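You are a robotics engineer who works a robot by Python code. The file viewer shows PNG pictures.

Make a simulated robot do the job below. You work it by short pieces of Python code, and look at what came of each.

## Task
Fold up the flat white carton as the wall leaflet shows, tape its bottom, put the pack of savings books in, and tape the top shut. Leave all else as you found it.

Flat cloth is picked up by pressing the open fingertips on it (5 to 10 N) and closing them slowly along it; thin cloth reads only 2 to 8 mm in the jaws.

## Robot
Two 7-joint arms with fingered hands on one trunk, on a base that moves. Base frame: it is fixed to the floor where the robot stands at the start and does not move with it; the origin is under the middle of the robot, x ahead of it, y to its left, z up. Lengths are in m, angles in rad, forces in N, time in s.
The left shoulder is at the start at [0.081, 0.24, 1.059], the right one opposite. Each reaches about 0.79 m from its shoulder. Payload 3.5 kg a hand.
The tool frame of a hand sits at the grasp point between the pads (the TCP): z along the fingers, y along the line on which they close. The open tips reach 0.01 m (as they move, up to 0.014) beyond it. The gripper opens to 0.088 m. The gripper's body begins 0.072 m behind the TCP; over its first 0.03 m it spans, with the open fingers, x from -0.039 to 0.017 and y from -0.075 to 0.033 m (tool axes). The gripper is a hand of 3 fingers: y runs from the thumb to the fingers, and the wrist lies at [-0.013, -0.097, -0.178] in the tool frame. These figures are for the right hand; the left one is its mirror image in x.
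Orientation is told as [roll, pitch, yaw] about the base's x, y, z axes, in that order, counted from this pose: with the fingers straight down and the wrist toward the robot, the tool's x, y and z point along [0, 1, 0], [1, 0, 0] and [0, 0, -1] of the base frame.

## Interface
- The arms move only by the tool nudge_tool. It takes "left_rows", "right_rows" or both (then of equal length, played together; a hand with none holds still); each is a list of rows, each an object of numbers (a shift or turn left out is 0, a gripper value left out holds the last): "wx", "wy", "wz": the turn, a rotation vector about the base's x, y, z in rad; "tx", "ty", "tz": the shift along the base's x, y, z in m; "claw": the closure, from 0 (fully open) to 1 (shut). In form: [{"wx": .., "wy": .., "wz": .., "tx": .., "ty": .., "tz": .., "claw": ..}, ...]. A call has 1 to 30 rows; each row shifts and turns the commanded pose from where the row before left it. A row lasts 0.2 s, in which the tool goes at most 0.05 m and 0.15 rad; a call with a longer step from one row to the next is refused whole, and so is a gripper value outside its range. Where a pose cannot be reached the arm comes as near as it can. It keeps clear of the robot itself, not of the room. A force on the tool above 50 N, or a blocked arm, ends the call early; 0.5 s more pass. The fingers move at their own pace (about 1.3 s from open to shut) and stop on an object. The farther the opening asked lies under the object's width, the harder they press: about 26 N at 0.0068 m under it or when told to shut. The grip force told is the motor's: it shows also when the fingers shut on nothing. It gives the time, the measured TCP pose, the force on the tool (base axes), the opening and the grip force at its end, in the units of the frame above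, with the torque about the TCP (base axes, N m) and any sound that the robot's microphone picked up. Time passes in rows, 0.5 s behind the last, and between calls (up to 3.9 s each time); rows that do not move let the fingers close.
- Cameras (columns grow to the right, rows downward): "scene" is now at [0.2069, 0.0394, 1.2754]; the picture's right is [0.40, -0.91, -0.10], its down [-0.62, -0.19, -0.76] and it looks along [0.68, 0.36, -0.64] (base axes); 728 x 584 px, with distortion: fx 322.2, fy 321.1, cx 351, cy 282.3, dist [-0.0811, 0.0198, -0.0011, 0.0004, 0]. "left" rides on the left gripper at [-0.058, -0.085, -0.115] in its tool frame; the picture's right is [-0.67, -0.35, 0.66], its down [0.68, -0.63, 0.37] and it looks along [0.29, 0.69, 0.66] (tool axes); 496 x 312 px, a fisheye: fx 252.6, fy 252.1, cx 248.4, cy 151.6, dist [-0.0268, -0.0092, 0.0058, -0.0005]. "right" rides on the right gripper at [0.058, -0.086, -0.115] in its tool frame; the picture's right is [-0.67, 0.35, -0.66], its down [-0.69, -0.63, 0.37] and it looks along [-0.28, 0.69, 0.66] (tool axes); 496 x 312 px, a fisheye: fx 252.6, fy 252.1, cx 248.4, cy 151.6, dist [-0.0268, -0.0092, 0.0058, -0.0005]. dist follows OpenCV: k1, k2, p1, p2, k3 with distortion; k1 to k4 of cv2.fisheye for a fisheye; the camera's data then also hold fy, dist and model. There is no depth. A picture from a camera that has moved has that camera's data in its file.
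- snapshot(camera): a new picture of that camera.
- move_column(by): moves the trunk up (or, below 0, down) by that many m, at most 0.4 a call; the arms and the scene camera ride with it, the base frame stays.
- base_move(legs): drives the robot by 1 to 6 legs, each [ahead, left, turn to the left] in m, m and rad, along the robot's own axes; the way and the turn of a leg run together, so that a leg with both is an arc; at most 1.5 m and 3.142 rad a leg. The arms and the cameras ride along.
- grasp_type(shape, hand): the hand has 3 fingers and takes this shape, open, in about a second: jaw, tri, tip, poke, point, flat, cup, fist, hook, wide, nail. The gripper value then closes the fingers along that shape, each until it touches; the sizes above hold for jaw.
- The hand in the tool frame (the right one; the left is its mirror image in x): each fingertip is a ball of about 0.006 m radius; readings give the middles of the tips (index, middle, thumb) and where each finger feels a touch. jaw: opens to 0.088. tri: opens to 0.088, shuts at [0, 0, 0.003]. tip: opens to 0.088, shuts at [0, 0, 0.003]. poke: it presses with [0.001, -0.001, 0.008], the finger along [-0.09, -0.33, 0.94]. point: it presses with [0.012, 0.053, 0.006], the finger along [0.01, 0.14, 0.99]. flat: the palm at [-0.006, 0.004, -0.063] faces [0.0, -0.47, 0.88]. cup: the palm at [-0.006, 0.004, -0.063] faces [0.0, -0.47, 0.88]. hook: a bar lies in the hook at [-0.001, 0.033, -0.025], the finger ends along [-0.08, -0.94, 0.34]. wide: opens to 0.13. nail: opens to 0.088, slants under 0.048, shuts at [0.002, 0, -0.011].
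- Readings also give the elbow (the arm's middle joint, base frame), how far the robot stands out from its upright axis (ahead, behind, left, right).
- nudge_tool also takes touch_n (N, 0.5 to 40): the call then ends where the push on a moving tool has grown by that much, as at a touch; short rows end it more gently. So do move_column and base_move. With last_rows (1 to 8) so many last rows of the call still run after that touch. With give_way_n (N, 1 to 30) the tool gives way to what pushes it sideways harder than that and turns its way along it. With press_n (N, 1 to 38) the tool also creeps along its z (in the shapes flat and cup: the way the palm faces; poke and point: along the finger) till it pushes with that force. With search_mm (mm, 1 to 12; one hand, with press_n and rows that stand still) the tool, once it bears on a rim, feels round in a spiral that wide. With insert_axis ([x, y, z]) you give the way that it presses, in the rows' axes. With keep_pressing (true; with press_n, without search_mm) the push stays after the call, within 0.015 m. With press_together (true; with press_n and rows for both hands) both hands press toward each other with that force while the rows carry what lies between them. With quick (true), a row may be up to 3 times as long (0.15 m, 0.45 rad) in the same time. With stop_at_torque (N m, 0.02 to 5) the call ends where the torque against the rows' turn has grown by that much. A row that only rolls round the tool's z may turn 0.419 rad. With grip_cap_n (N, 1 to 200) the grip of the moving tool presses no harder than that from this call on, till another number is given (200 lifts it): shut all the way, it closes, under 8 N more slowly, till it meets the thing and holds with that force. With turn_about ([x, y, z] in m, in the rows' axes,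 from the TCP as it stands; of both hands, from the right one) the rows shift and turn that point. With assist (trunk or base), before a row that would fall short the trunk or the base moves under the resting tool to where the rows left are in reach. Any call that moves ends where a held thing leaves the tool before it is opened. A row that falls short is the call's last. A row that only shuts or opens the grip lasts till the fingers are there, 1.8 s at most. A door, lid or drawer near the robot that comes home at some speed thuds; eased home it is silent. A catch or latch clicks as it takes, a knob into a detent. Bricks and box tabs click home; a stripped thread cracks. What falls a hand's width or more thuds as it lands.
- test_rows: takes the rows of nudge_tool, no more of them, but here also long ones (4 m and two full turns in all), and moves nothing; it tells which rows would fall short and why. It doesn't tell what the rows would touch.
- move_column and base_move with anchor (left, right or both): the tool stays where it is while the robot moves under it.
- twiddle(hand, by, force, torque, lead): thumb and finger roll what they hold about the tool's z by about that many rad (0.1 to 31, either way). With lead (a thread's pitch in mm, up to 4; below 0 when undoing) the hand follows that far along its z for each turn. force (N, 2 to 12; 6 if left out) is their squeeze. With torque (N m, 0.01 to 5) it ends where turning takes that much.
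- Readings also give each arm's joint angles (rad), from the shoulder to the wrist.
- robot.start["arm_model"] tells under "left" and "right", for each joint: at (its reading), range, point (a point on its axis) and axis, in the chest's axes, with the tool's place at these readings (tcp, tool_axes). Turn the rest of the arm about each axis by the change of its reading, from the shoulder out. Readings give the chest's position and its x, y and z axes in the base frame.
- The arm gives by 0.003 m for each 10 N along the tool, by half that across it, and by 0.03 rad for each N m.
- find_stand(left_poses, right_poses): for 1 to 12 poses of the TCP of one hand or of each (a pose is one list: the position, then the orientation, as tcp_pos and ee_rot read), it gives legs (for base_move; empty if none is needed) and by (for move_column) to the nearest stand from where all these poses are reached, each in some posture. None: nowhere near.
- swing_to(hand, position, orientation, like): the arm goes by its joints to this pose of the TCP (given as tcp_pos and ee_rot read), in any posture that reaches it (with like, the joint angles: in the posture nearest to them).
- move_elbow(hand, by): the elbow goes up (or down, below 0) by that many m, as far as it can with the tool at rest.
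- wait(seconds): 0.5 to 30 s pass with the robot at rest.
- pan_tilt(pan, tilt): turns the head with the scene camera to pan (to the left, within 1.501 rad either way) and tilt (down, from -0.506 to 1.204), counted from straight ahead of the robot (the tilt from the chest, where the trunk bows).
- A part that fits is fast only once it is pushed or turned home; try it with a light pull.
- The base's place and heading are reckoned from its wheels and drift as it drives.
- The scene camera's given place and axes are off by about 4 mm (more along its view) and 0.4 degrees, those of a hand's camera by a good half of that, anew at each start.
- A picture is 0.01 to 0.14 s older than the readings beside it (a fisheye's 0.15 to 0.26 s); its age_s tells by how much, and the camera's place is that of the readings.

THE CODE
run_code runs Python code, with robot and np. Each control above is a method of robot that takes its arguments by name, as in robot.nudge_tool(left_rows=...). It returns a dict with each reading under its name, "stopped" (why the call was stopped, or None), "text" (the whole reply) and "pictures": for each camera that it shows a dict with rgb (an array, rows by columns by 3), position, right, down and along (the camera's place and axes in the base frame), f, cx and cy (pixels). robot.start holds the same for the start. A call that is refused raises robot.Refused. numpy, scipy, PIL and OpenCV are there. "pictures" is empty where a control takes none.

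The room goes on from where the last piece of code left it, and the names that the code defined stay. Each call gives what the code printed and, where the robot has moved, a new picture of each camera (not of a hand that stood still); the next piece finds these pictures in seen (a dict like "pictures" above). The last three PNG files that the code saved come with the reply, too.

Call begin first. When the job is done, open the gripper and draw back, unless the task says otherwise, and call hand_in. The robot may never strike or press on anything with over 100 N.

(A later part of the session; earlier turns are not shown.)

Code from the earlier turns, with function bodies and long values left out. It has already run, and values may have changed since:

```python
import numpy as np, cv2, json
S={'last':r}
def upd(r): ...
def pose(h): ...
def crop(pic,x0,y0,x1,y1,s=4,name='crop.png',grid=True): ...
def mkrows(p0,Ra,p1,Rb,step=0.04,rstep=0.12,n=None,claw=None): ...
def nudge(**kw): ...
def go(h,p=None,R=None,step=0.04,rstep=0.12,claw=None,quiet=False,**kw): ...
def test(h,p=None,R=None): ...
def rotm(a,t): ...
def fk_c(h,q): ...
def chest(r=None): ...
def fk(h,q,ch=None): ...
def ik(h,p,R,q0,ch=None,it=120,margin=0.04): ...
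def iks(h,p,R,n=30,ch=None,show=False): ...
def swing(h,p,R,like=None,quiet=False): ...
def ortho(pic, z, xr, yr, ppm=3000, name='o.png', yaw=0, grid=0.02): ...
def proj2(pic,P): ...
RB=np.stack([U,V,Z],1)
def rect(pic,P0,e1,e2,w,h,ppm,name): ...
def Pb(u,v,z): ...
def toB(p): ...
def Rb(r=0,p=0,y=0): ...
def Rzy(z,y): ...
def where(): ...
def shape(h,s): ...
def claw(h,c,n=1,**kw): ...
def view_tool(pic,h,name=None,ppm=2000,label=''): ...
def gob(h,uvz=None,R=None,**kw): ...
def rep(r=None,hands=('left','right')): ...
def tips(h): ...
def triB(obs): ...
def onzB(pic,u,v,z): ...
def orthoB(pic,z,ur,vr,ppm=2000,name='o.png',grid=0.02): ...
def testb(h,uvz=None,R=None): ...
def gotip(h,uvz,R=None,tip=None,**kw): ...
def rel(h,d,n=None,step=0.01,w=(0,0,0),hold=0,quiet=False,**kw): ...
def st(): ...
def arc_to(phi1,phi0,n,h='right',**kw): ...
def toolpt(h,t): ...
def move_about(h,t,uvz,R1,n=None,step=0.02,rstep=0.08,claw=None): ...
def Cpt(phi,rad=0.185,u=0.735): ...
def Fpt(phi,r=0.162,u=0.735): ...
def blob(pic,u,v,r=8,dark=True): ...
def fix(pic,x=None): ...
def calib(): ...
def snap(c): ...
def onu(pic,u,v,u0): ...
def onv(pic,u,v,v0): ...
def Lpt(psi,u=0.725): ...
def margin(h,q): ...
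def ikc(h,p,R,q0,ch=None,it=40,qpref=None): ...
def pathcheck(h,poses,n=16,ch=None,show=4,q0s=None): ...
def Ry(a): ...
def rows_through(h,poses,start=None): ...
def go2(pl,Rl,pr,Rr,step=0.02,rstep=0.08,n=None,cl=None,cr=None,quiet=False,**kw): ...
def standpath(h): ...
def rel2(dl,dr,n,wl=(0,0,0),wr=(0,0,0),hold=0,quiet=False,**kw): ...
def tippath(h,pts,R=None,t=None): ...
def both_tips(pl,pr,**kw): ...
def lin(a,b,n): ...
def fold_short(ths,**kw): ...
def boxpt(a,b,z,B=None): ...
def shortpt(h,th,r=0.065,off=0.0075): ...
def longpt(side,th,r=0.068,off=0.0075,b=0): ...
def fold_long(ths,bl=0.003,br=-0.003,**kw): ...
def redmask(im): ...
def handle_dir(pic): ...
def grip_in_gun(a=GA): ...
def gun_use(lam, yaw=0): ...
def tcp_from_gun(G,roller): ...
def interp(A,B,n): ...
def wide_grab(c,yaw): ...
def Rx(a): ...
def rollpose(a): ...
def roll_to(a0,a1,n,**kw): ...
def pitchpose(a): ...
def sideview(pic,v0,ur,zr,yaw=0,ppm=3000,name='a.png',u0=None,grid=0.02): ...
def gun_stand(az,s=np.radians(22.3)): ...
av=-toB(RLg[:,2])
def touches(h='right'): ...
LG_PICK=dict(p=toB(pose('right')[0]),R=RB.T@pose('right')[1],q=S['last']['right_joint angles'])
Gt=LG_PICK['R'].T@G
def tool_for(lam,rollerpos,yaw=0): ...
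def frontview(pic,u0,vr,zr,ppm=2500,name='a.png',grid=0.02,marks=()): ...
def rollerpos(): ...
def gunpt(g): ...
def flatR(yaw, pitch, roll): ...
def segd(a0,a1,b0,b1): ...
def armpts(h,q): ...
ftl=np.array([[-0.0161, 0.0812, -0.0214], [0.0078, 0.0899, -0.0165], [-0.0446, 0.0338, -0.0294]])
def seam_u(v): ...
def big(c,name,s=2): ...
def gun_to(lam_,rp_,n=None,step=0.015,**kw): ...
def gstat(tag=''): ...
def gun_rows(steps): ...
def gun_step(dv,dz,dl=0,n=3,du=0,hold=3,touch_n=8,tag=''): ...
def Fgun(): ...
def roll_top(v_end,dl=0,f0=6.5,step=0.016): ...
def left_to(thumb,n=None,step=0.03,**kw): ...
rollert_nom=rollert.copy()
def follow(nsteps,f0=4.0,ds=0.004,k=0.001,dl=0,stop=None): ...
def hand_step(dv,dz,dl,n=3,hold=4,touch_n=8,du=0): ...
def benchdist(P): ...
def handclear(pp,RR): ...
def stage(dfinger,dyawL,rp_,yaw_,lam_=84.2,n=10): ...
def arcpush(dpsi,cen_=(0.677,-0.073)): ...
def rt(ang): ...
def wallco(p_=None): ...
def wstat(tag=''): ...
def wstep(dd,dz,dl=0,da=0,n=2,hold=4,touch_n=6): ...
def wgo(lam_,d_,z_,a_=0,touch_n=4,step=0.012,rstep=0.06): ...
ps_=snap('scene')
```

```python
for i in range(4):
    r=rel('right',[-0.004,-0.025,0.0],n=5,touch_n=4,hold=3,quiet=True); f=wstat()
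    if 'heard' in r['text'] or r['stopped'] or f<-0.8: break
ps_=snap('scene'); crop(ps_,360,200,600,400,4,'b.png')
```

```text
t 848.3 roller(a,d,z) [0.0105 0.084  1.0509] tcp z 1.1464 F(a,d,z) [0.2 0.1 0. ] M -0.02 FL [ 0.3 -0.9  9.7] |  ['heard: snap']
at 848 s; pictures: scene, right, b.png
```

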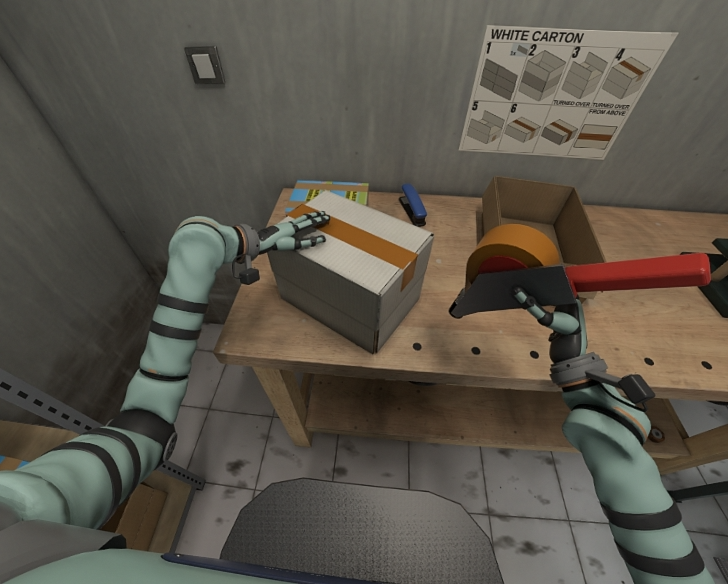

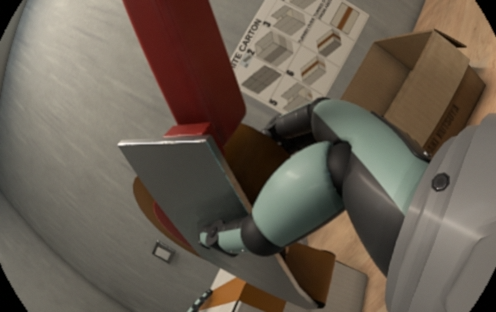

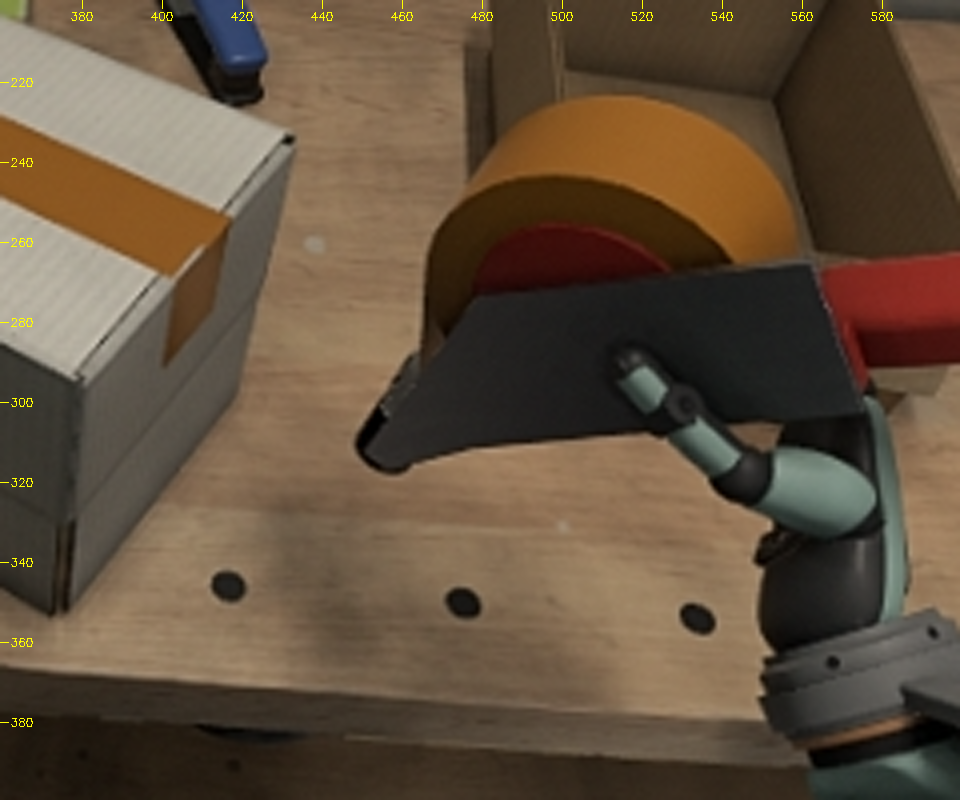

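```python
r=rel('left',[0,0,0.05],step=0.015,quiet=True)
# left camera look at left end wall: hand to the left of the box
r=gob('left',(0.76,0.30,1.10),Rb(-0.1,0.0,-0.9),step=0.03,rstep=0.08)
pl=big('left','a.png')
print(toB(pl['position']),toB(pl['along']))
```

```text
t 852.2 stopped: None
  left [0.7583, 0.2988, 1.0989] rpy [-0.099, 0.003, -0.897] F [-1.1, -0.5, -0.4] M [-0.01, 0.04, -0.01] w 0.0591 g 0.1 q [0.93, 0.76, -0.0, 1.15, 1.95, -2.11, 0.02] elb [0.46, 0.37, 1.15]
  >> right_touch: [[0.0056, 0.0282, 0.0031], [-0.0094, 0.0282, 0.0028], [0.0002, -0.0264, 0.0032]]
[0.66813554 0.33522676 1.22      ] [ 0.60284567 -0.40588687 -0.6869    ]
at 852 s; pictures: scene, left, a.png
```

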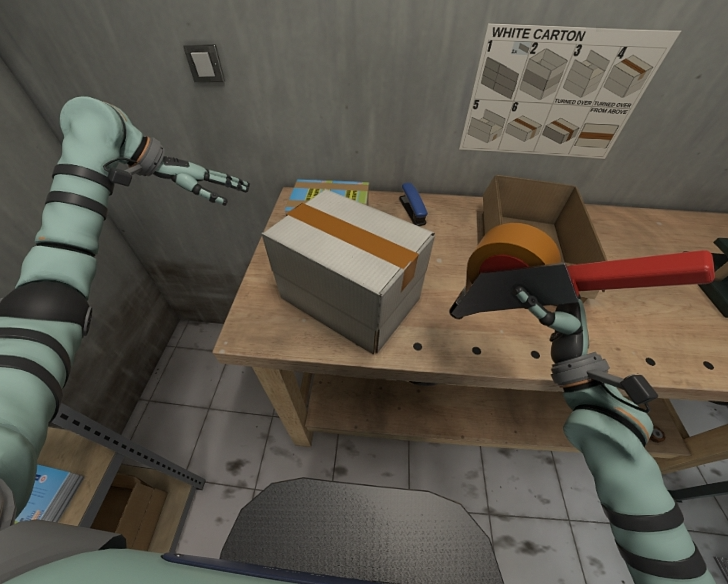

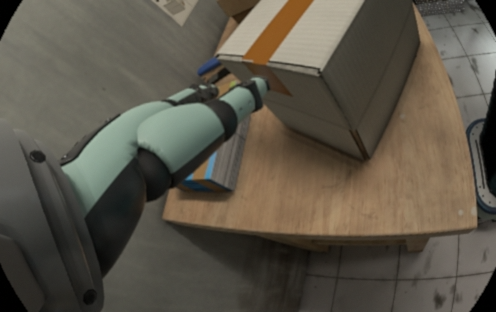

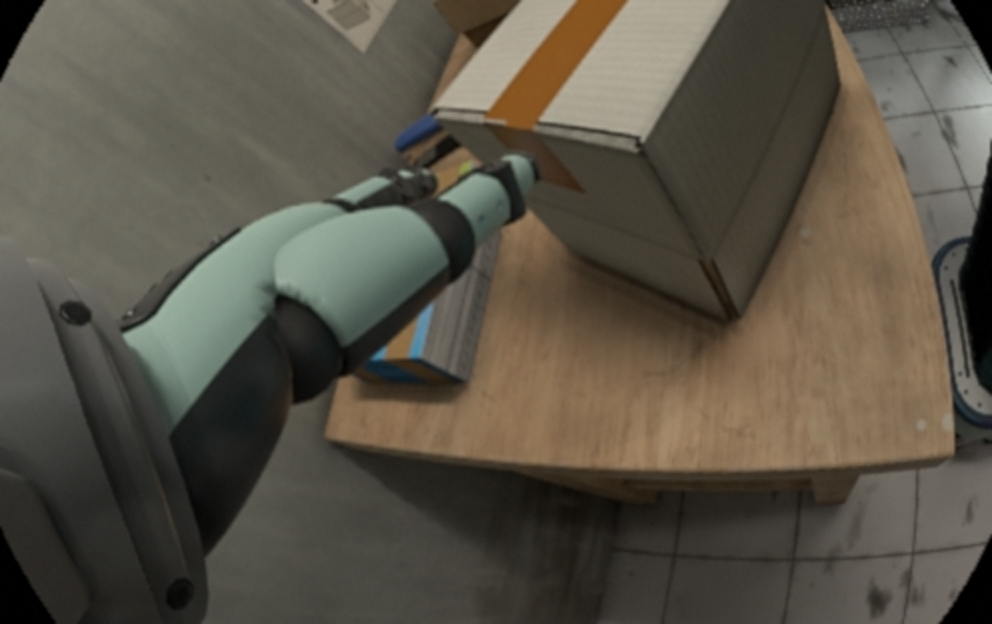

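```python
r=upd(robot.move_column(by=0.10))
r=gob('left',(0.62,0.22,1.18),Rb(0,-0.2,-0.3),step=0.04)
rollert=rollert_nom.copy(); YAW=0.0
pp,RR=tool_for(30,(0.64,-0.25,1.17),0); r=go('right',pp,RR,step=0.03,rstep=0.08,quiet=True); rep(r,('right',))
print(LG_PICK); print('av',av)
where()
```

```text
t 856.1 stopped: None
  left [0.6185, 0.2228, 1.1793] rpy [-0.001, -0.202, -0.303] F [-1.0, -0.2, -0.2] M [0.0, 0.03, -0.01] w 0.0591 g 0.1 q [0.32, 1.08, -0.17, 2.29, 1.3, -1.48, 0.98] elb [0.3, 0.46, 1.23]
  >> right_touch: [[0.0047, 0.0283, 0.0026], [-0.0103, 0.0279, 0.0033], [-0.001, -0.0268, 0.0032]]
t 859.3 stopped: None
  right [0.6325, -0.2797, 1.2969] rpy [1.261, 0.007, -0.001] F [-0.4, 0.0, -4.4] M [-0.07, -0.01, -0.02] w 0.0413 g 25.8 q [1.02, 1.74, -1.23, 2.03, 0.13, 0.42, 2.62] elb [0.28, -0.57, 1.43]
  >> right_touch: [[0.0051, 0.0283, 0.0027], [-0.0106, 0.0287, 0.0032], [-0.0015, -0.0266, 0.003]]
{'p': array([ 0.76613032, -0.66308363,  0.9459    ]), 'R': array([[-0.34398491,  0.06175697,  0.93694208],
       [ 0.02034355,  0.99809072, -0.05831864],
       [-0.93875477, -0.001     , -0.3445845 ]]), 'q': [0.208, 0.717, -0.749, 1.569, 1.042, 0.035, -1.721]}
av [-0.93977641  0.05645435  0.33709526]
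robot uv [ 0.193 -0.037] hd 0.001 trunk [-0.429, 0.026]
  left [0.6175, 0.2198, 1.1808] rpy [-0.001, -0.202, -0.305] F [1.0, 0.6, -0.3] w 0.0591 g 0.0 q [0.32, 1.08, -0.17, 2.29, 1.3, -1.48, 0.98] elb [0.3, 0.46, 1.23]
  right [0.6325, -0.2797, 1.2969] rpy [1.261, 0.007, -0.001] F [-0.4, 0.0, -4.4] w 0.0413 g 25.8 q [1.02, 1.74, -1.23, 2.03, 0.13, 0.42, 2.62] elb [0.28, -0.57, 1.43]
at 859 s; pictures: scene, right, left
```

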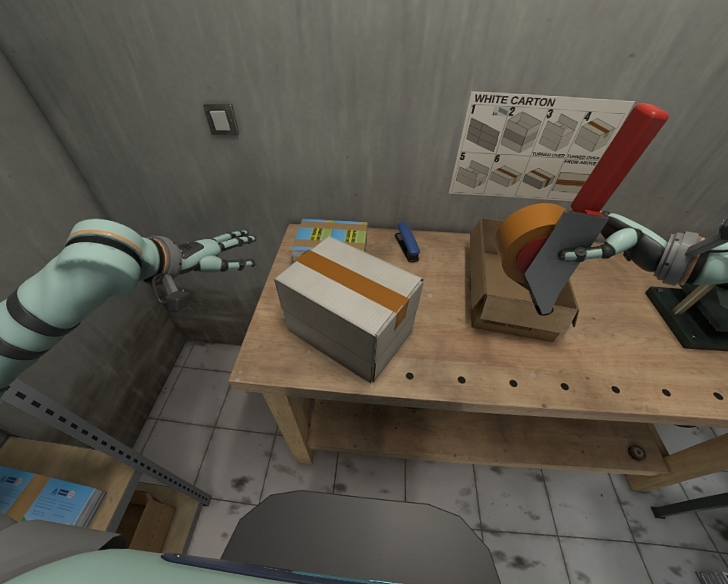

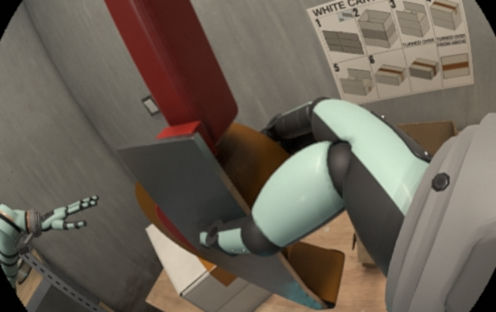

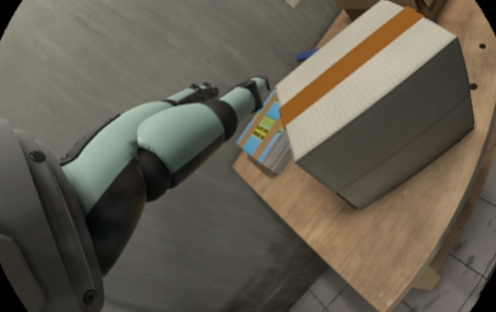

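```python
r=upd(robot.base_move(legs=[[0.0,-0.25,0],[0.08,-0.18,0]])); where()
r=upd(robot.move_elbow(hand='right',by=-0.3)); rep(r,('right',))
pT=Pb(*(LG_PICK['p']+np.array([0,0,0.17]))); RT=RB@LG_PICK['R']
path=interp(pose('right'),(pT,RT),28)
rows=rows_through('right',path[-28:]); print(robot.test_rows(right_rows=rows)['text'])
# lowest point of the gun on the way
for ang in (10,31):
    lo=[]
    Gs=rotm([0,1,0],np.radians(ang-31))
    for pp,RR in path[::3]:
        pts=[toB(pp+RR@Gs@(rollert_nom+Gt@np.array(g))) for g in [(0,0,0),(0.285,-0.031,0),(0.1035,-0.06,0)]]
        lo.append(np.round(pts[1],2).tolist())
    print(ang,np.round(Gs@rollert_nom,3),lo)
```

```text
robot uv [ 0.269 -0.476] hd 0.0 trunk [-0.429, 0.026]
  left [0.696, -0.216, 1.1808] rpy [0.001, -0.201, -0.301] F [-0.3, 0.1, -0.3] w 0.0591 g 0.0 q [0.32, 1.08, -0.17, 2.29, 1.3, -1.48, 0.98] elb [0.38, 0.02, 1.23]
  right [0.7103, -0.7175, 1.2964] rpy [1.266, 0.008, 0.003] F [0.0, -1.5, -4.1] w 0.0412 g 26.7 q [1.02, 1.74, -1.23, 2.03, 0.13, 0.42, 2.62] elb [0.36, -1.0, 1.43]
t 864.1 stopped: None
  right [0.7093, -0.715, 1.2973] rpy [1.265, 0.008, 0.003] F [-0.4, -0.1, -5.1] M [-0.04, 0.02, 0.03] w 0.0413 g 26.2 q [0.57, 1.66, -0.7, 2.01, -0.27, 0.42, 2.98] elb [0.35, -1.01, 1.39]
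  >> right_touch: [[0.0043, 0.0279, 0.0032], [-0.009, 0.0283, 0.0029], [-0.001, -0.0261, 0.003]]
  >> right hand out of reach, approached as far as the arm can: row 1
every row is in reach
right fingertips at the last pose, as now bent (base frame): [[0.84, -0.536, 1.11], [0.844, -0.536, 1.122], [0.845, -0.596, 1.115]]
10 [-0.129  0.008  0.023] [[0.71, -0.73, 1.45], [0.69, -0.7, 1.43], [0.66, -0.66, 1.39], [0.64, -0.64, 1.35], [0.62, -0.62, 1.3], [0.61, -0.61, 1.24], [0.61, -0.6, 1.18], [0.61, -0.61, 1.12], [0.62, -0.63, 1.06], [0.65, -0.65, 1.01]]
31 [-0.112  0.008  0.067] [[0.71, -0.79, 1.43], [0.7, -0.75, 1.42], [0.67, -0.72, 1.4], [0.65, -0.69, 1.37], [0.63, -0.66, 1.33], [0.62, -0.64, 1.28], [0.61, -0.63, 1.23], [0.6, -0.63, 1.17], [0.61, -0.63, 1.12], [0.62, -0.65, 1.06]]
at 864 s; pictures: scene, right, left
```

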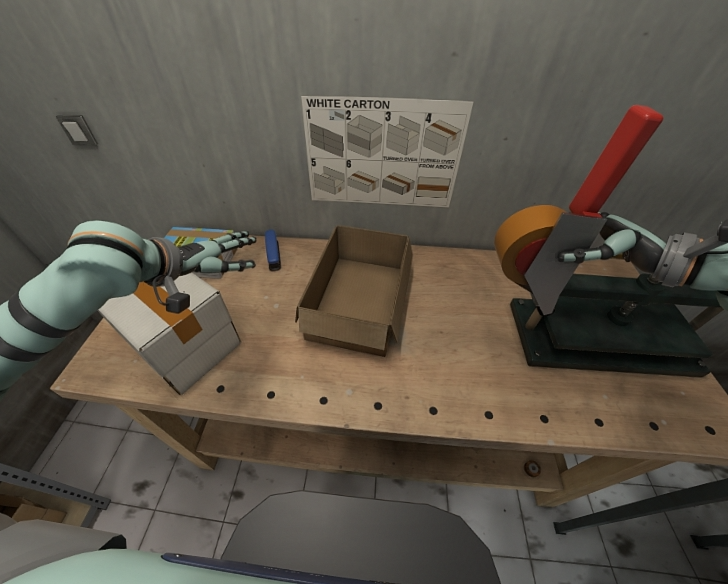

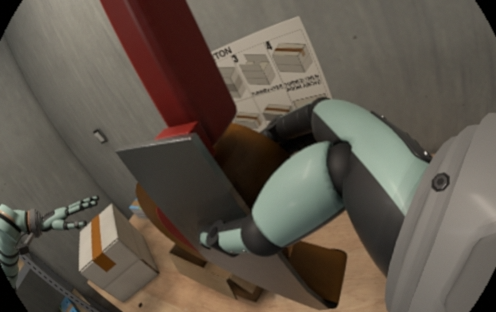

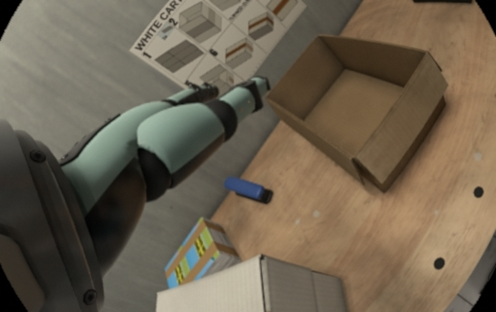

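```python
r=nudge(right_rows=rows); rep(r,('right',))
r=upd(robot.pan_tilt(pan=-0.2,tilt=0.9))
ps_=snap('scene'); pr=big('right','a.png')
```

```text
t 870.7 stopped: None
  right [0.7663, -0.6645, 1.1143] rpy [-1.217, 0.007, 1.509] F [-0.1, 0.4, -5.0] M [0.03, 0.05, 0.01] w 0.0415 g 26.1 q [1.5, 1.16, -2.17, 2.07, -0.62, -0.9, 1.38] elb [0.51, -0.92, 1.41]
  >> right_touch: [[0.0051, 0.0284, 0.0027], [-0.009, 0.0283, 0.0034], [-0.0004, -0.0257, 0.0031]]
at 872 s; pictures: scene, right, a.png
```

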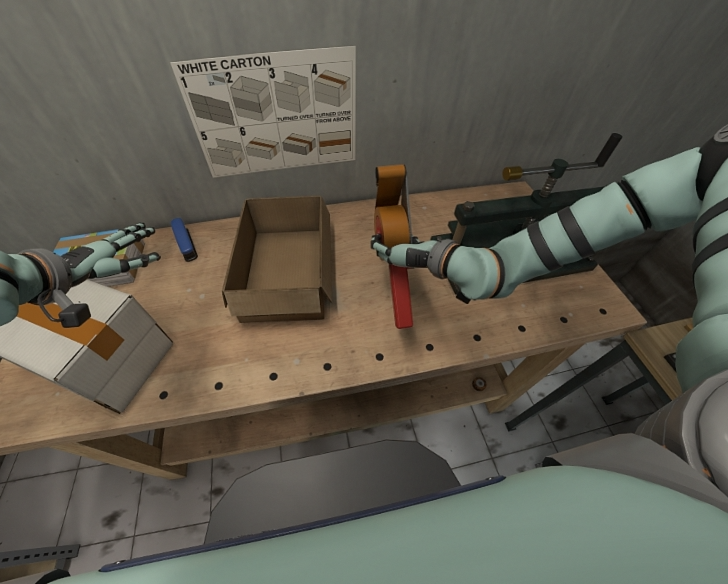

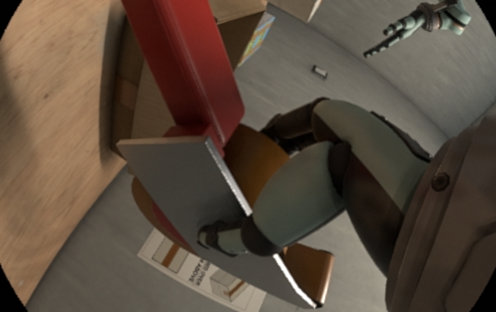

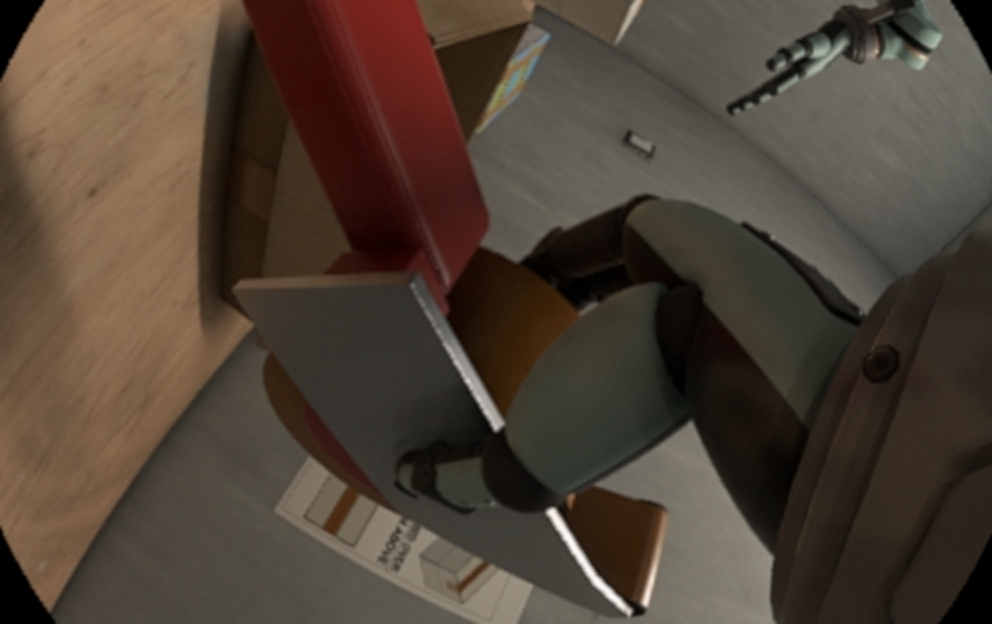

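```python
r=gob('right',(0.766,-0.663,1.0),RT,step=0.025)
for z_ in (0.98,0.965,0.955):
    r=gob('right',(0.766,-0.663,z_),RT,step=0.005,touch_n=5)
pr=big('right','a.png')
```

```text
t 873.4 stopped: None
  right [0.7664, -0.6616, 0.9993] rpy [-1.219, -0.004, 1.511] F [-0.3, 0.4, -3.8] M [-0.03, 0.07, 0.0] w 0.0415 g 25.8 q [1.2, 0.95, -2.11, 1.76, -0.78, -1.01, 1.53] elb [0.53, -0.9, 1.31]
  >> right_touch: [[0.0051, 0.0279, 0.0032], [-0.0092, 0.0275, 0.0031], [-0.0009, -0.0258, 0.0025]]
t 874.7 stopped: None
  right [0.766, -0.664, 0.981] rpy [-1.219, -0.004, 1.511] F [0.0, 0.0, -3.4] M [0.03, 0.14, 0.01] w 0.0415 g 25.7 q [1.15, 0.92, -2.1, 1.7, -0.82, -1.01, 1.55] elb [0.53, -0.89, 1.3]
  >> right_touch: [[0.005, 0.0281, 0.0032], [-0.0089, 0.028, 0.0026], [-0.0007, -0.0264, 0.0027]]
t 875.8 stopped: None
  right [0.765, -0.6624, 0.9652] rpy [-1.223, 0.008, 1.51] F [0.2, -0.0, -4.0] M [0.03, 0.19, -0.02] w 0.0415 g 26.2 q [1.12, 0.88, -2.09, 1.65, -0.83, -1.02, 1.56] elb [0.53, -0.89, 1.28]
  >> right_touch: [[0.0049, 0.0278, 0.0034], [-0.0089, 0.0276, 0.0024], [-0.001, -0.0253, 0.0035]]
t 876.8 stopped: None
  right [0.7653, -0.6628, 0.955] rpy [-1.219, -0.0, 1.513] F [0.4, -0.7, -3.6] M [0.05, 0.14, 0.01] w 0.0415 g 26.2 q [1.1, 0.85, -2.11, 1.6, -0.85, -1.03, 1.61] elb [0.53, -0.88, 1.28]
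  >> right_touch: [[0.0055, 0.0283, 0.003], [-0.0081, 0.0274, 0.0033], [0.0008, -0.0259, 0.0029]]
at 877 s; pictures: scene, right, a.png
```

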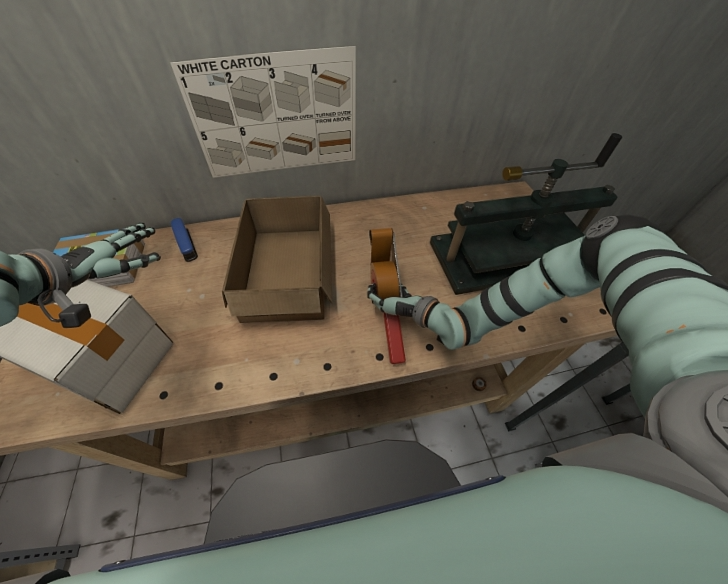

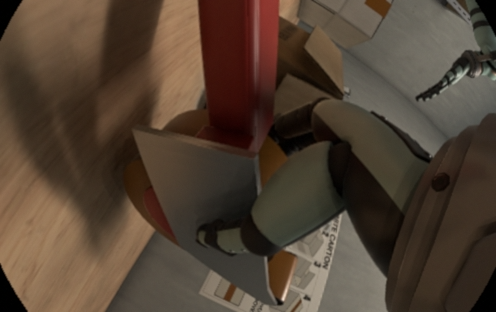

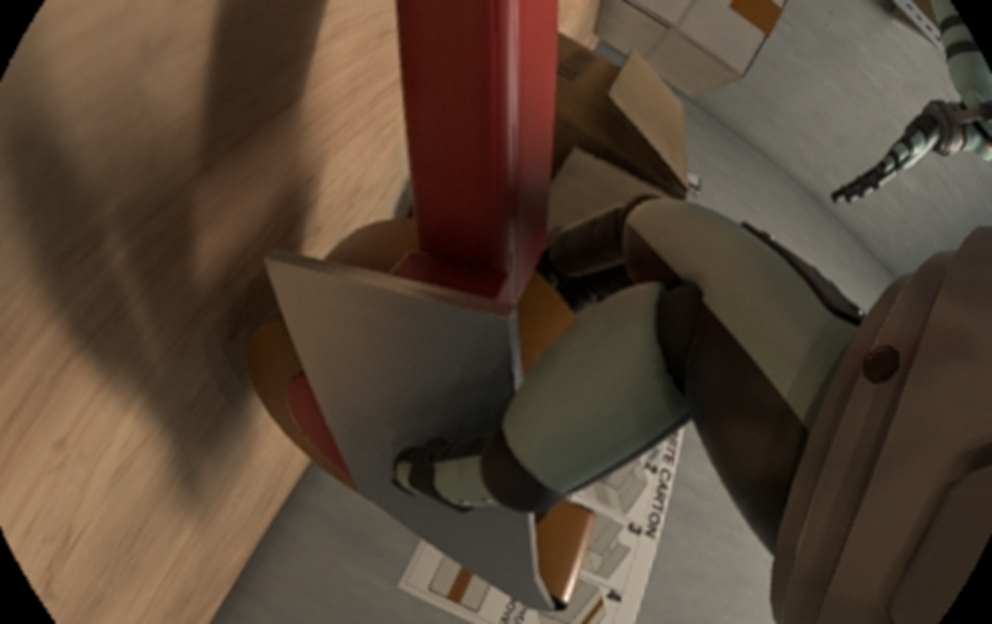

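```python
for i in range(8):
    r=rel('right',[0,0,-0.002],n=1,touch_n=6,hold=3,quiet=True); F=toB(r['right_mean force'] if 'right_mean force' in r else r['right_force']); print(np.round(toB(pose('right')[0]),4),np.round(F,1),np.round(toB(r['right_moment']),2))
    if F[2]>-0.5: break
PARK2=dict(p=toB(pose('right')[0]),R=RB.T@pose('right')[1],q=r['right_joint angles'])
pr=big('right','a.png')
```

```text
[ 0.7668 -0.6644  0.9555] [ 0.1  0.1 -3.5] [ 0.01  0.13 -0.01]
[ 0.767  -0.6635  0.9519] [ 0.2  0.1 -3.2] [ 0.03  0.16 -0.03]
[ 0.7661 -0.6637  0.9502] [-0.4 -0.2 -3. ] [0.03 0.16 0.  ]
[ 0.7673 -0.6625  0.9471] [ 0.7 -0.2 -3.4] [ 0.03  0.16 -0.01]
[ 0.7658 -0.6644  0.9464] [ 0.4 -0.1 -0.2] [ 0.12  0.16 -0.05]
at 882 s; pictures: scene, right, a.png
```

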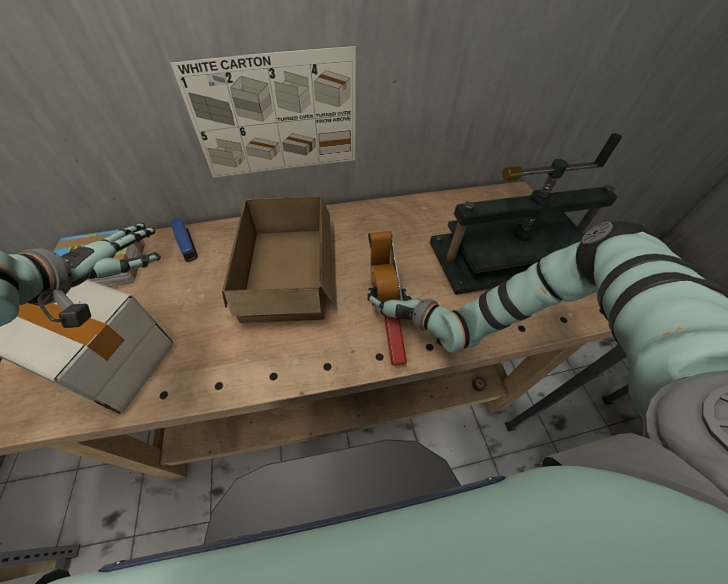

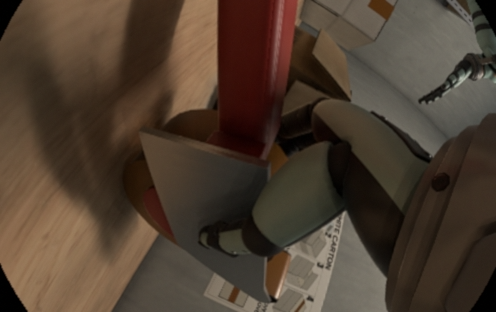

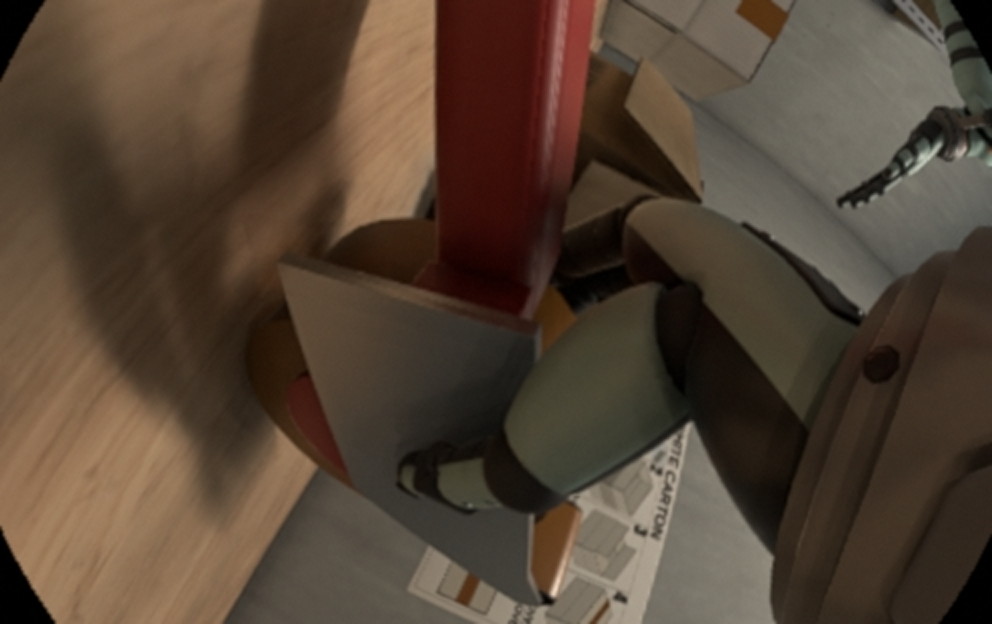

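```python
r=nudge(right_rows=[{'claw':c_} for c_ in (0.6,0.55,0.5,0.45,0.4,0.35,0.3,0.2,0.1,0.0,0.0)]); rep(r,('right',))
r=rel('right',av*0.05,step=0.01,touch_n=3)
r=rel('right',av*0.03+np.array([0,0,0.06]),step=0.02,touch_n=3)
ps_=snap('scene'); crop(ps_,320,200,480,380,5,'b.png')
```

```text
t 889.9 stopped: None
  right [0.7658, -0.6643, 0.9465] rpy [-1.219, -0.002, 1.511] F [-0.1, 0.5, 0.5] M [0.01, 0.01, 0.01] w 0.08 g 0.0 q [1.08, 0.83, -2.1, 1.56, -0.87, -1.03, 1.62] elb [0.53, -0.88, 1.27]
  >> left_mean force: [-0.05, 0.08, -0.12]
  >> right_mean force: [0.06, 0.0, 0.04]
t 892.6 stopped: None
  right [0.7192, -0.6595, 0.9618] rpy [-1.219, -0.002, 1.511] F [0.5, 0.5, 0.0] M [0.01, 0.01, 0.03] w 0.08 g 0.0 q [1.06, 0.91, -2.11, 1.77, -0.79, -1.13, 1.5] elb [0.52, -0.9, 1.28]
  tip [ 0.7222 -0.6099  0.9568]
t 896.1 stopped: None
  right [0.6935, -0.6602, 1.0309] rpy [-1.217, -0.002, 1.511] F [-0.4, 0.3, -0.5] M [-0.01, 0.02, -0.02] w 0.08 g 0.0 q [1.18, 1.08, -2.13, 2.08, -0.69, -1.14, 1.34] elb [0.51, -0.93, 1.33]
  tip [ 0.6965 -0.6105  1.0259]
at 896 s; pictures: scene, right, b.png
```

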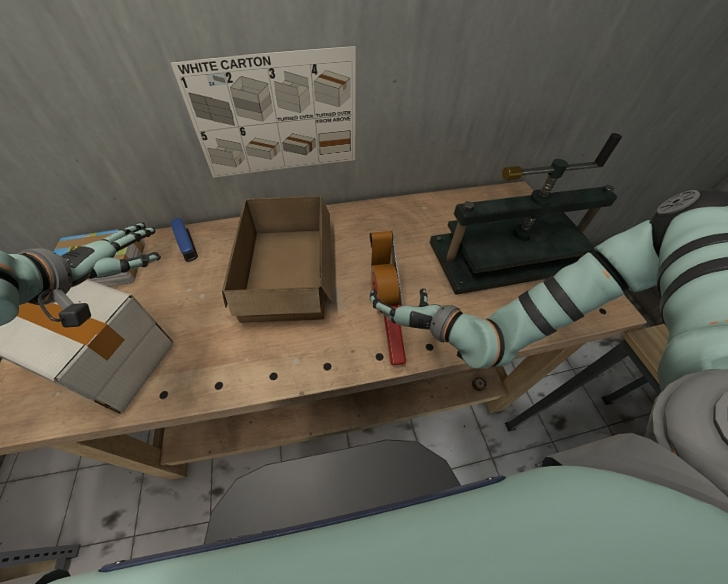

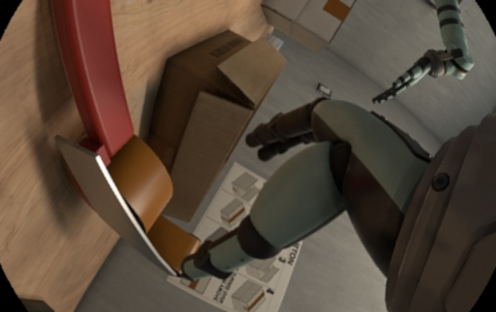

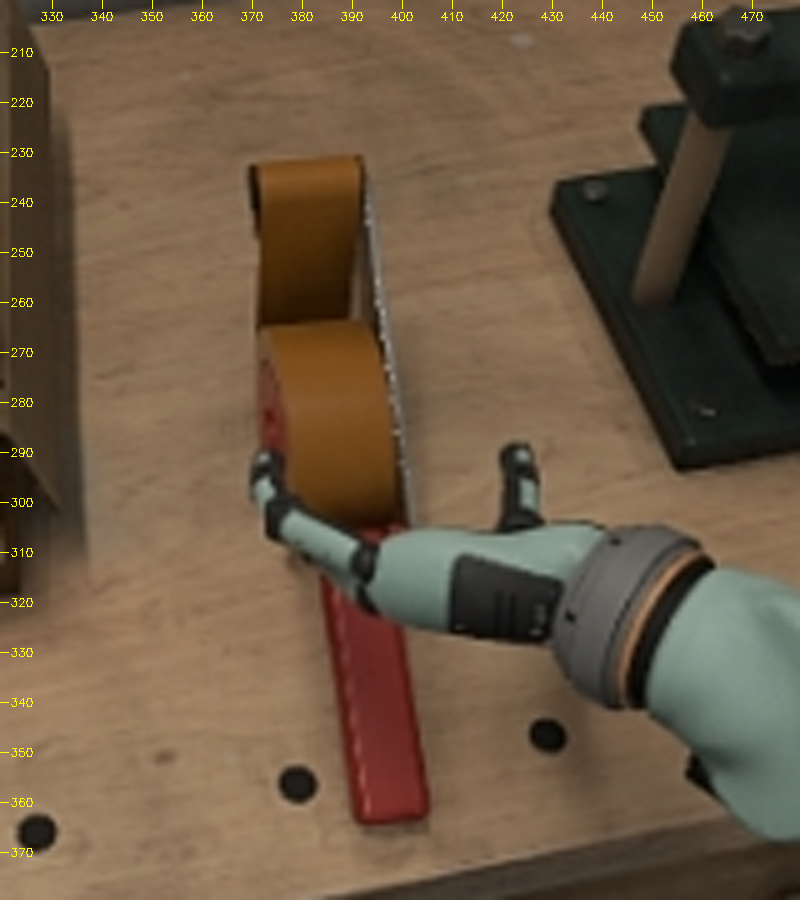

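```python
REF=dict(right=snap('right'),scene=ps_,pose=pose('right'),park=PARK2)
r=rel('right',[-0.02,0,0.15],step=0.04,quiet=True)
FT={'right':ftl*np.array([-1,1,1]),'left':ftl}
def wallframe(h,nt=(0.2,-0.2,0.96)):
    n_=np.array(nt)*(np.array([1,1,1]) if h=='right' else np.array([-1,1,1])); n_=n_/np.linalg.norm(n_)
    f_=np.array([0,1.,0]); f_=f_-n_*(f_@n_); f_/=np.linalg.norm(f_)
    c_=(FT[h][1]+FT[h][2])/2+0.0065*n_
    return np.stack([np.cross(f_,n_),f_,n_],1),c_
def wallpose(h,cen_,yaw_,phi,half):
    """contact centre on the end wall; cen_: point on the box's long axis (bench); returns base-frame TCP pose"""
    Mt,c_=wallframe(h); Y=rotm([0,0,1],yaw_); sg=1 if h=='right' else -1
    nw=Y@np.array([0,sg,0.]); fw=Y@np.array([np.cos(phi),0,-np.sin(phi)])
    Rw=np.stack([np.cross(fw,nw),fw,nw],1)@Mt.T
    return Pb(*(np.array(cen_)-nw*half-Rw@c_)),RB@Rw
for h in ('right','left'):
    Mt,c_=wallframe(h); print(h,np.round((FT[h]-c_)@Mt,4).tolist(),'wrist',np.round((np.array([-0.013 if h=='right' else 0.013,-0.097,-0.178])-c_)@Mt,3))
c0_,C0_=chest(); print(toB(c0_))
for ru,dz in [(0.2,-0.1),(0.2,-0.2),(0.27,-0.1)]:
    ch_=(Pb(ru-0.024,-0.04,c0_[2]+dz),RB.copy()); print('robot u',ru,'dz',dz)
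    for h in ('right','left'):
        ps=[wallpose(h,(0.742,0.024,1.02),-0.535,0,0.16),wallpose(h,(0.742,0.024,1.02),-0.535,0,0.13),wallpose(h,(0.745,0.0,1.08),-0.25,0,0.13),wallpose(h,(0.75,-0.02,1.08),0,0,0.13)]+[wallpose(h,(0.75,-0.02,1.08),0,p_,0.13) for p_ in (0.4,0.8,1.2,1.57)]+[wallpose(h,(0.75,-0.02,0.97),0,1.57,0.13)]
        pathcheck(h,ps,n=10,ch=ch_,show=2)
```

```text
right [[-0.0026, 0.0192, -0.0093], [-0.027, 0.0277, -0.0112], [0.027, -0.0277, -0.0018]] wrist [ 0.001 -0.187 -0.13 ]
left [[0.0026, 0.0192, -0.0093], [0.027, 0.0277, -0.0112], [-0.027, -0.0277, -0.0018]] wrist [-0.001 -0.187 -0.13 ]
[ 0.24134722 -0.47520961  1.3569    ]
robot u 0.2 dz -0.1
right 9 / 9 m 0.39 [1.08, 0.6, -1.83, 2.06, 0.16, -1.98, -2.2] -> [1.5, 0.75, -1.87, 1.09, -0.69, 1.22, -2.0] elb [ 0.49 -0.38  1.15] [ 0.51 -0.39  1.28]
right 9 / 9 m 0.39 [0.82, 0.64, -1.56, 2.06, -0.07, -1.77, -2.54] -> [1.56, 0.73, -1.99, 1.09, -0.56, 1.2, -2.06] elb [ 0.44 -0.41  1.09] [ 0.52 -0.38  1.29]
left 9 / 9 m 0.35 [0.81, 0.44, 0.09, 0.49, 2.3, -1.76, 0.24] -> [0.93, 0.63, -0.6, 1.06, 2.3, -1.91, 2.41] elb [0.46 0.29 1.1 ] [0.48 0.32 1.14]
left 9 / 9 m 0.15 [0.91, 0.25, 0.97, 0.51, 1.57, -2.07, 0.35] -> [0.89, 0.55, -0.44, 1.06, 2.22, -2.04, 2.48] elb [0.48 0.26 1.1 ] [0.47 0.31 1.13]
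robot u 0.2 dz -0.2
right 9 / 9 m 0.06 [1.08, 0.71, -1.53, 2.31, 2.13, 2.01, -0.67] -> [1.25, 0.8, -1.01, 1.18, 2.6, -1.69, 2.46] elb [ 0.48 -0.41  1.07] [ 0.5  -0.42  1.14]
right 9 / 9 m 0.05 [0.38, 0.43, -0.89, 2.29, 2.15, 1.53, -1.16] -> [1.25, 0.8, -1.01, 1.18, 2.6, -1.69, 2.46] elb [ 0.35 -0.38  0.9 ] [ 0.5  -0.42  1.14]
left 9 / 9 m 0.04 [1.38, 0.1, 1.99, 0.95, 0.96, -2.72, 0.66] -> [1.9, -0.03, 2.39, 1.16, -0.61, -2.35, 1.61] elb [0.52 0.18 1.1 ] [0.51 0.09 1.23]
left 9 / 9 m 0.04 [1.5, 0.18, 2.31, 0.95, 0.46, -2.56, 0.37] -> [1.9, -0.03, 2.39, 1.16, -0.61, -2.35, 1.61] elb [0.53 0.19 1.13] [0.51 0.09 1.23]
robot u 0.27 dz -0.1
right 9 / 9 m 0.18 [1.04, 0.54, -1.93, 2.2, 0.31, -2.36, -2.01] -> [1.58, 0.93, -1.97, 1.53, -0.61, 0.92, -1.86] elb [ 0.55 -0.37  1.13] [ 0.56 -0.43  1.32]
right 9 / 9 m 0.18 [0.78, 0.6, -1.7, 2.21, -0.03, -2.07, -2.42] -> [1.68, 0.88, -2.13, 1.52, -0.41, 0.89, -1.99] elb [ 0.5  -0.4   1.08] [ 0.57 -0.41  1.33]
left 9 / 9 m 0.15 [0.73, 0.98, -1.07, 1.15, -0.44, 1.12, 2.31] -> [1.08, 1.02, -1.22, 1.51, 2.53, -1.32, 2.21] elb [0.47 0.41 1.14] [0.52 0.4  1.22]
left 3 / 9 m 0.58 [1.19, 1.0, -1.98, 1.15, -2.1, -1.26, -0.64] -> [1.14, 1.31, -1.75, 1.89, -1.8, -0.59, -1.4] elb [0.53 0.39 1.22] [0.47 0.45 1.26]
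at 900 s; pictures: scene, right
```

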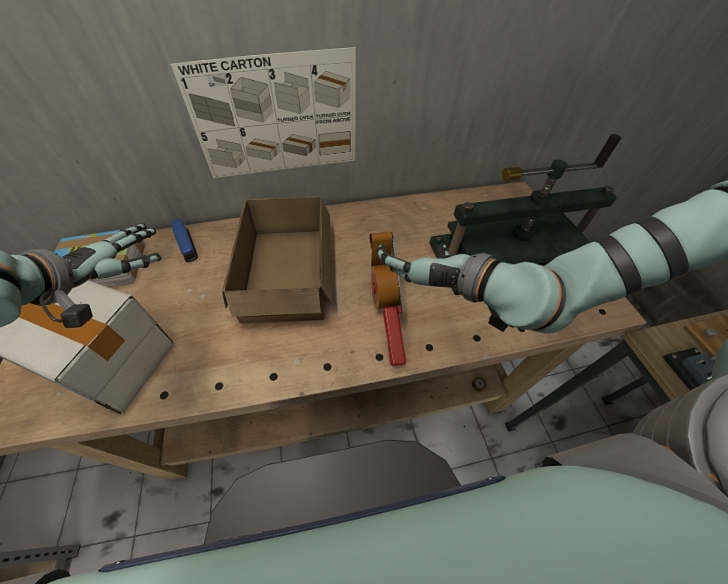

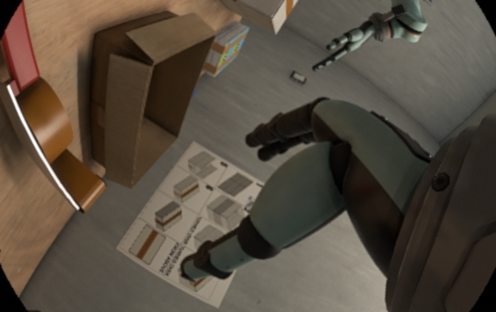

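```python
def wallframe(h,nt=(0.03,-0.17,0.985)):
    n_=np.array(nt)*(np.array([1,1,1]) if h=='right' else np.array([-1,1,1])); n_=n_/np.linalg.norm(n_)
    f_=np.array([0,1.,0]); f_=f_-n_*(f_@n_); f_/=np.linalg.norm(f_)
    c_=(FT[h][1]+FT[h][2])/2+0.0065*n_
    return np.stack([np.cross(f_,n_),f_,n_],1),c_
r=upd(robot.base_move(legs=[[-0.05,0.435,0]])); 
shape('right','cup'); print(S['last']['right_fingertips'])
r=upd(robot.move_column(by=-0.10,anchor='both'))
r=upd(robot.pan_tilt(pan=0.1,tilt=0.8)); where()
ps_=snap('scene'); orthoB(ps_,1.0725,(0.52,0.92),(-0.20,0.24),2000,'a.png'); orthoB(ps_,0.88,(0.52,0.92),(-0.40,0.24),1400,'b.png')
for h in ('right','left'):
    Mt,c_=wallframe(h); print(h,np.round((FT[h]-c_)@Mt,4).tolist(),'wrist',np.round((np.array([-0.013 if h=='right' else 0.013,-0.097,-0.178])-c_)@Mt,3))
```

```text
[[0.0165, 0.0798, -0.0201], [-0.0088, 0.0904, -0.0175], [0.0483, 0.0295, -0.0274]]
robot uv [ 0.219 -0.038] hd 0.0 trunk [-0.421, 0.033]
  left [0.641, 0.2274, 1.1805] rpy [-0.001, -0.202, -0.301] F [-0.3, -0.5, -0.3] w 0.0591 g 0.1 q [0.33, 1.09, -0.16, 2.29, 1.33, -1.5, 0.99] elb [0.33, 0.46, 1.23]
  right [0.6195, -0.2179, 1.1816] rpy [-1.217, -0.001, 1.51] F [-0.6, 0.1, -0.4] w 0.0601 g 0.0 q [1.89, 1.29, -2.53, 2.51, -0.46, -1.13, 1.36] elb [0.43, -0.49, 1.48]
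right [[-0.0023, 0.0193, -0.0083], [-0.0264, 0.0286, -0.0057], [0.0264, -0.0286, -0.0073]] wrist [-0.027 -0.183 -0.133]
left [[0.0023, 0.0193, -0.0083], [0.0264, 0.0286, -0.0057], [-0.0264, -0.0286, -0.0073]] wrist [ 0.027 -0.183 -0.133]
at 909 s; pictures: scene, right, left, a.png, b.png
```

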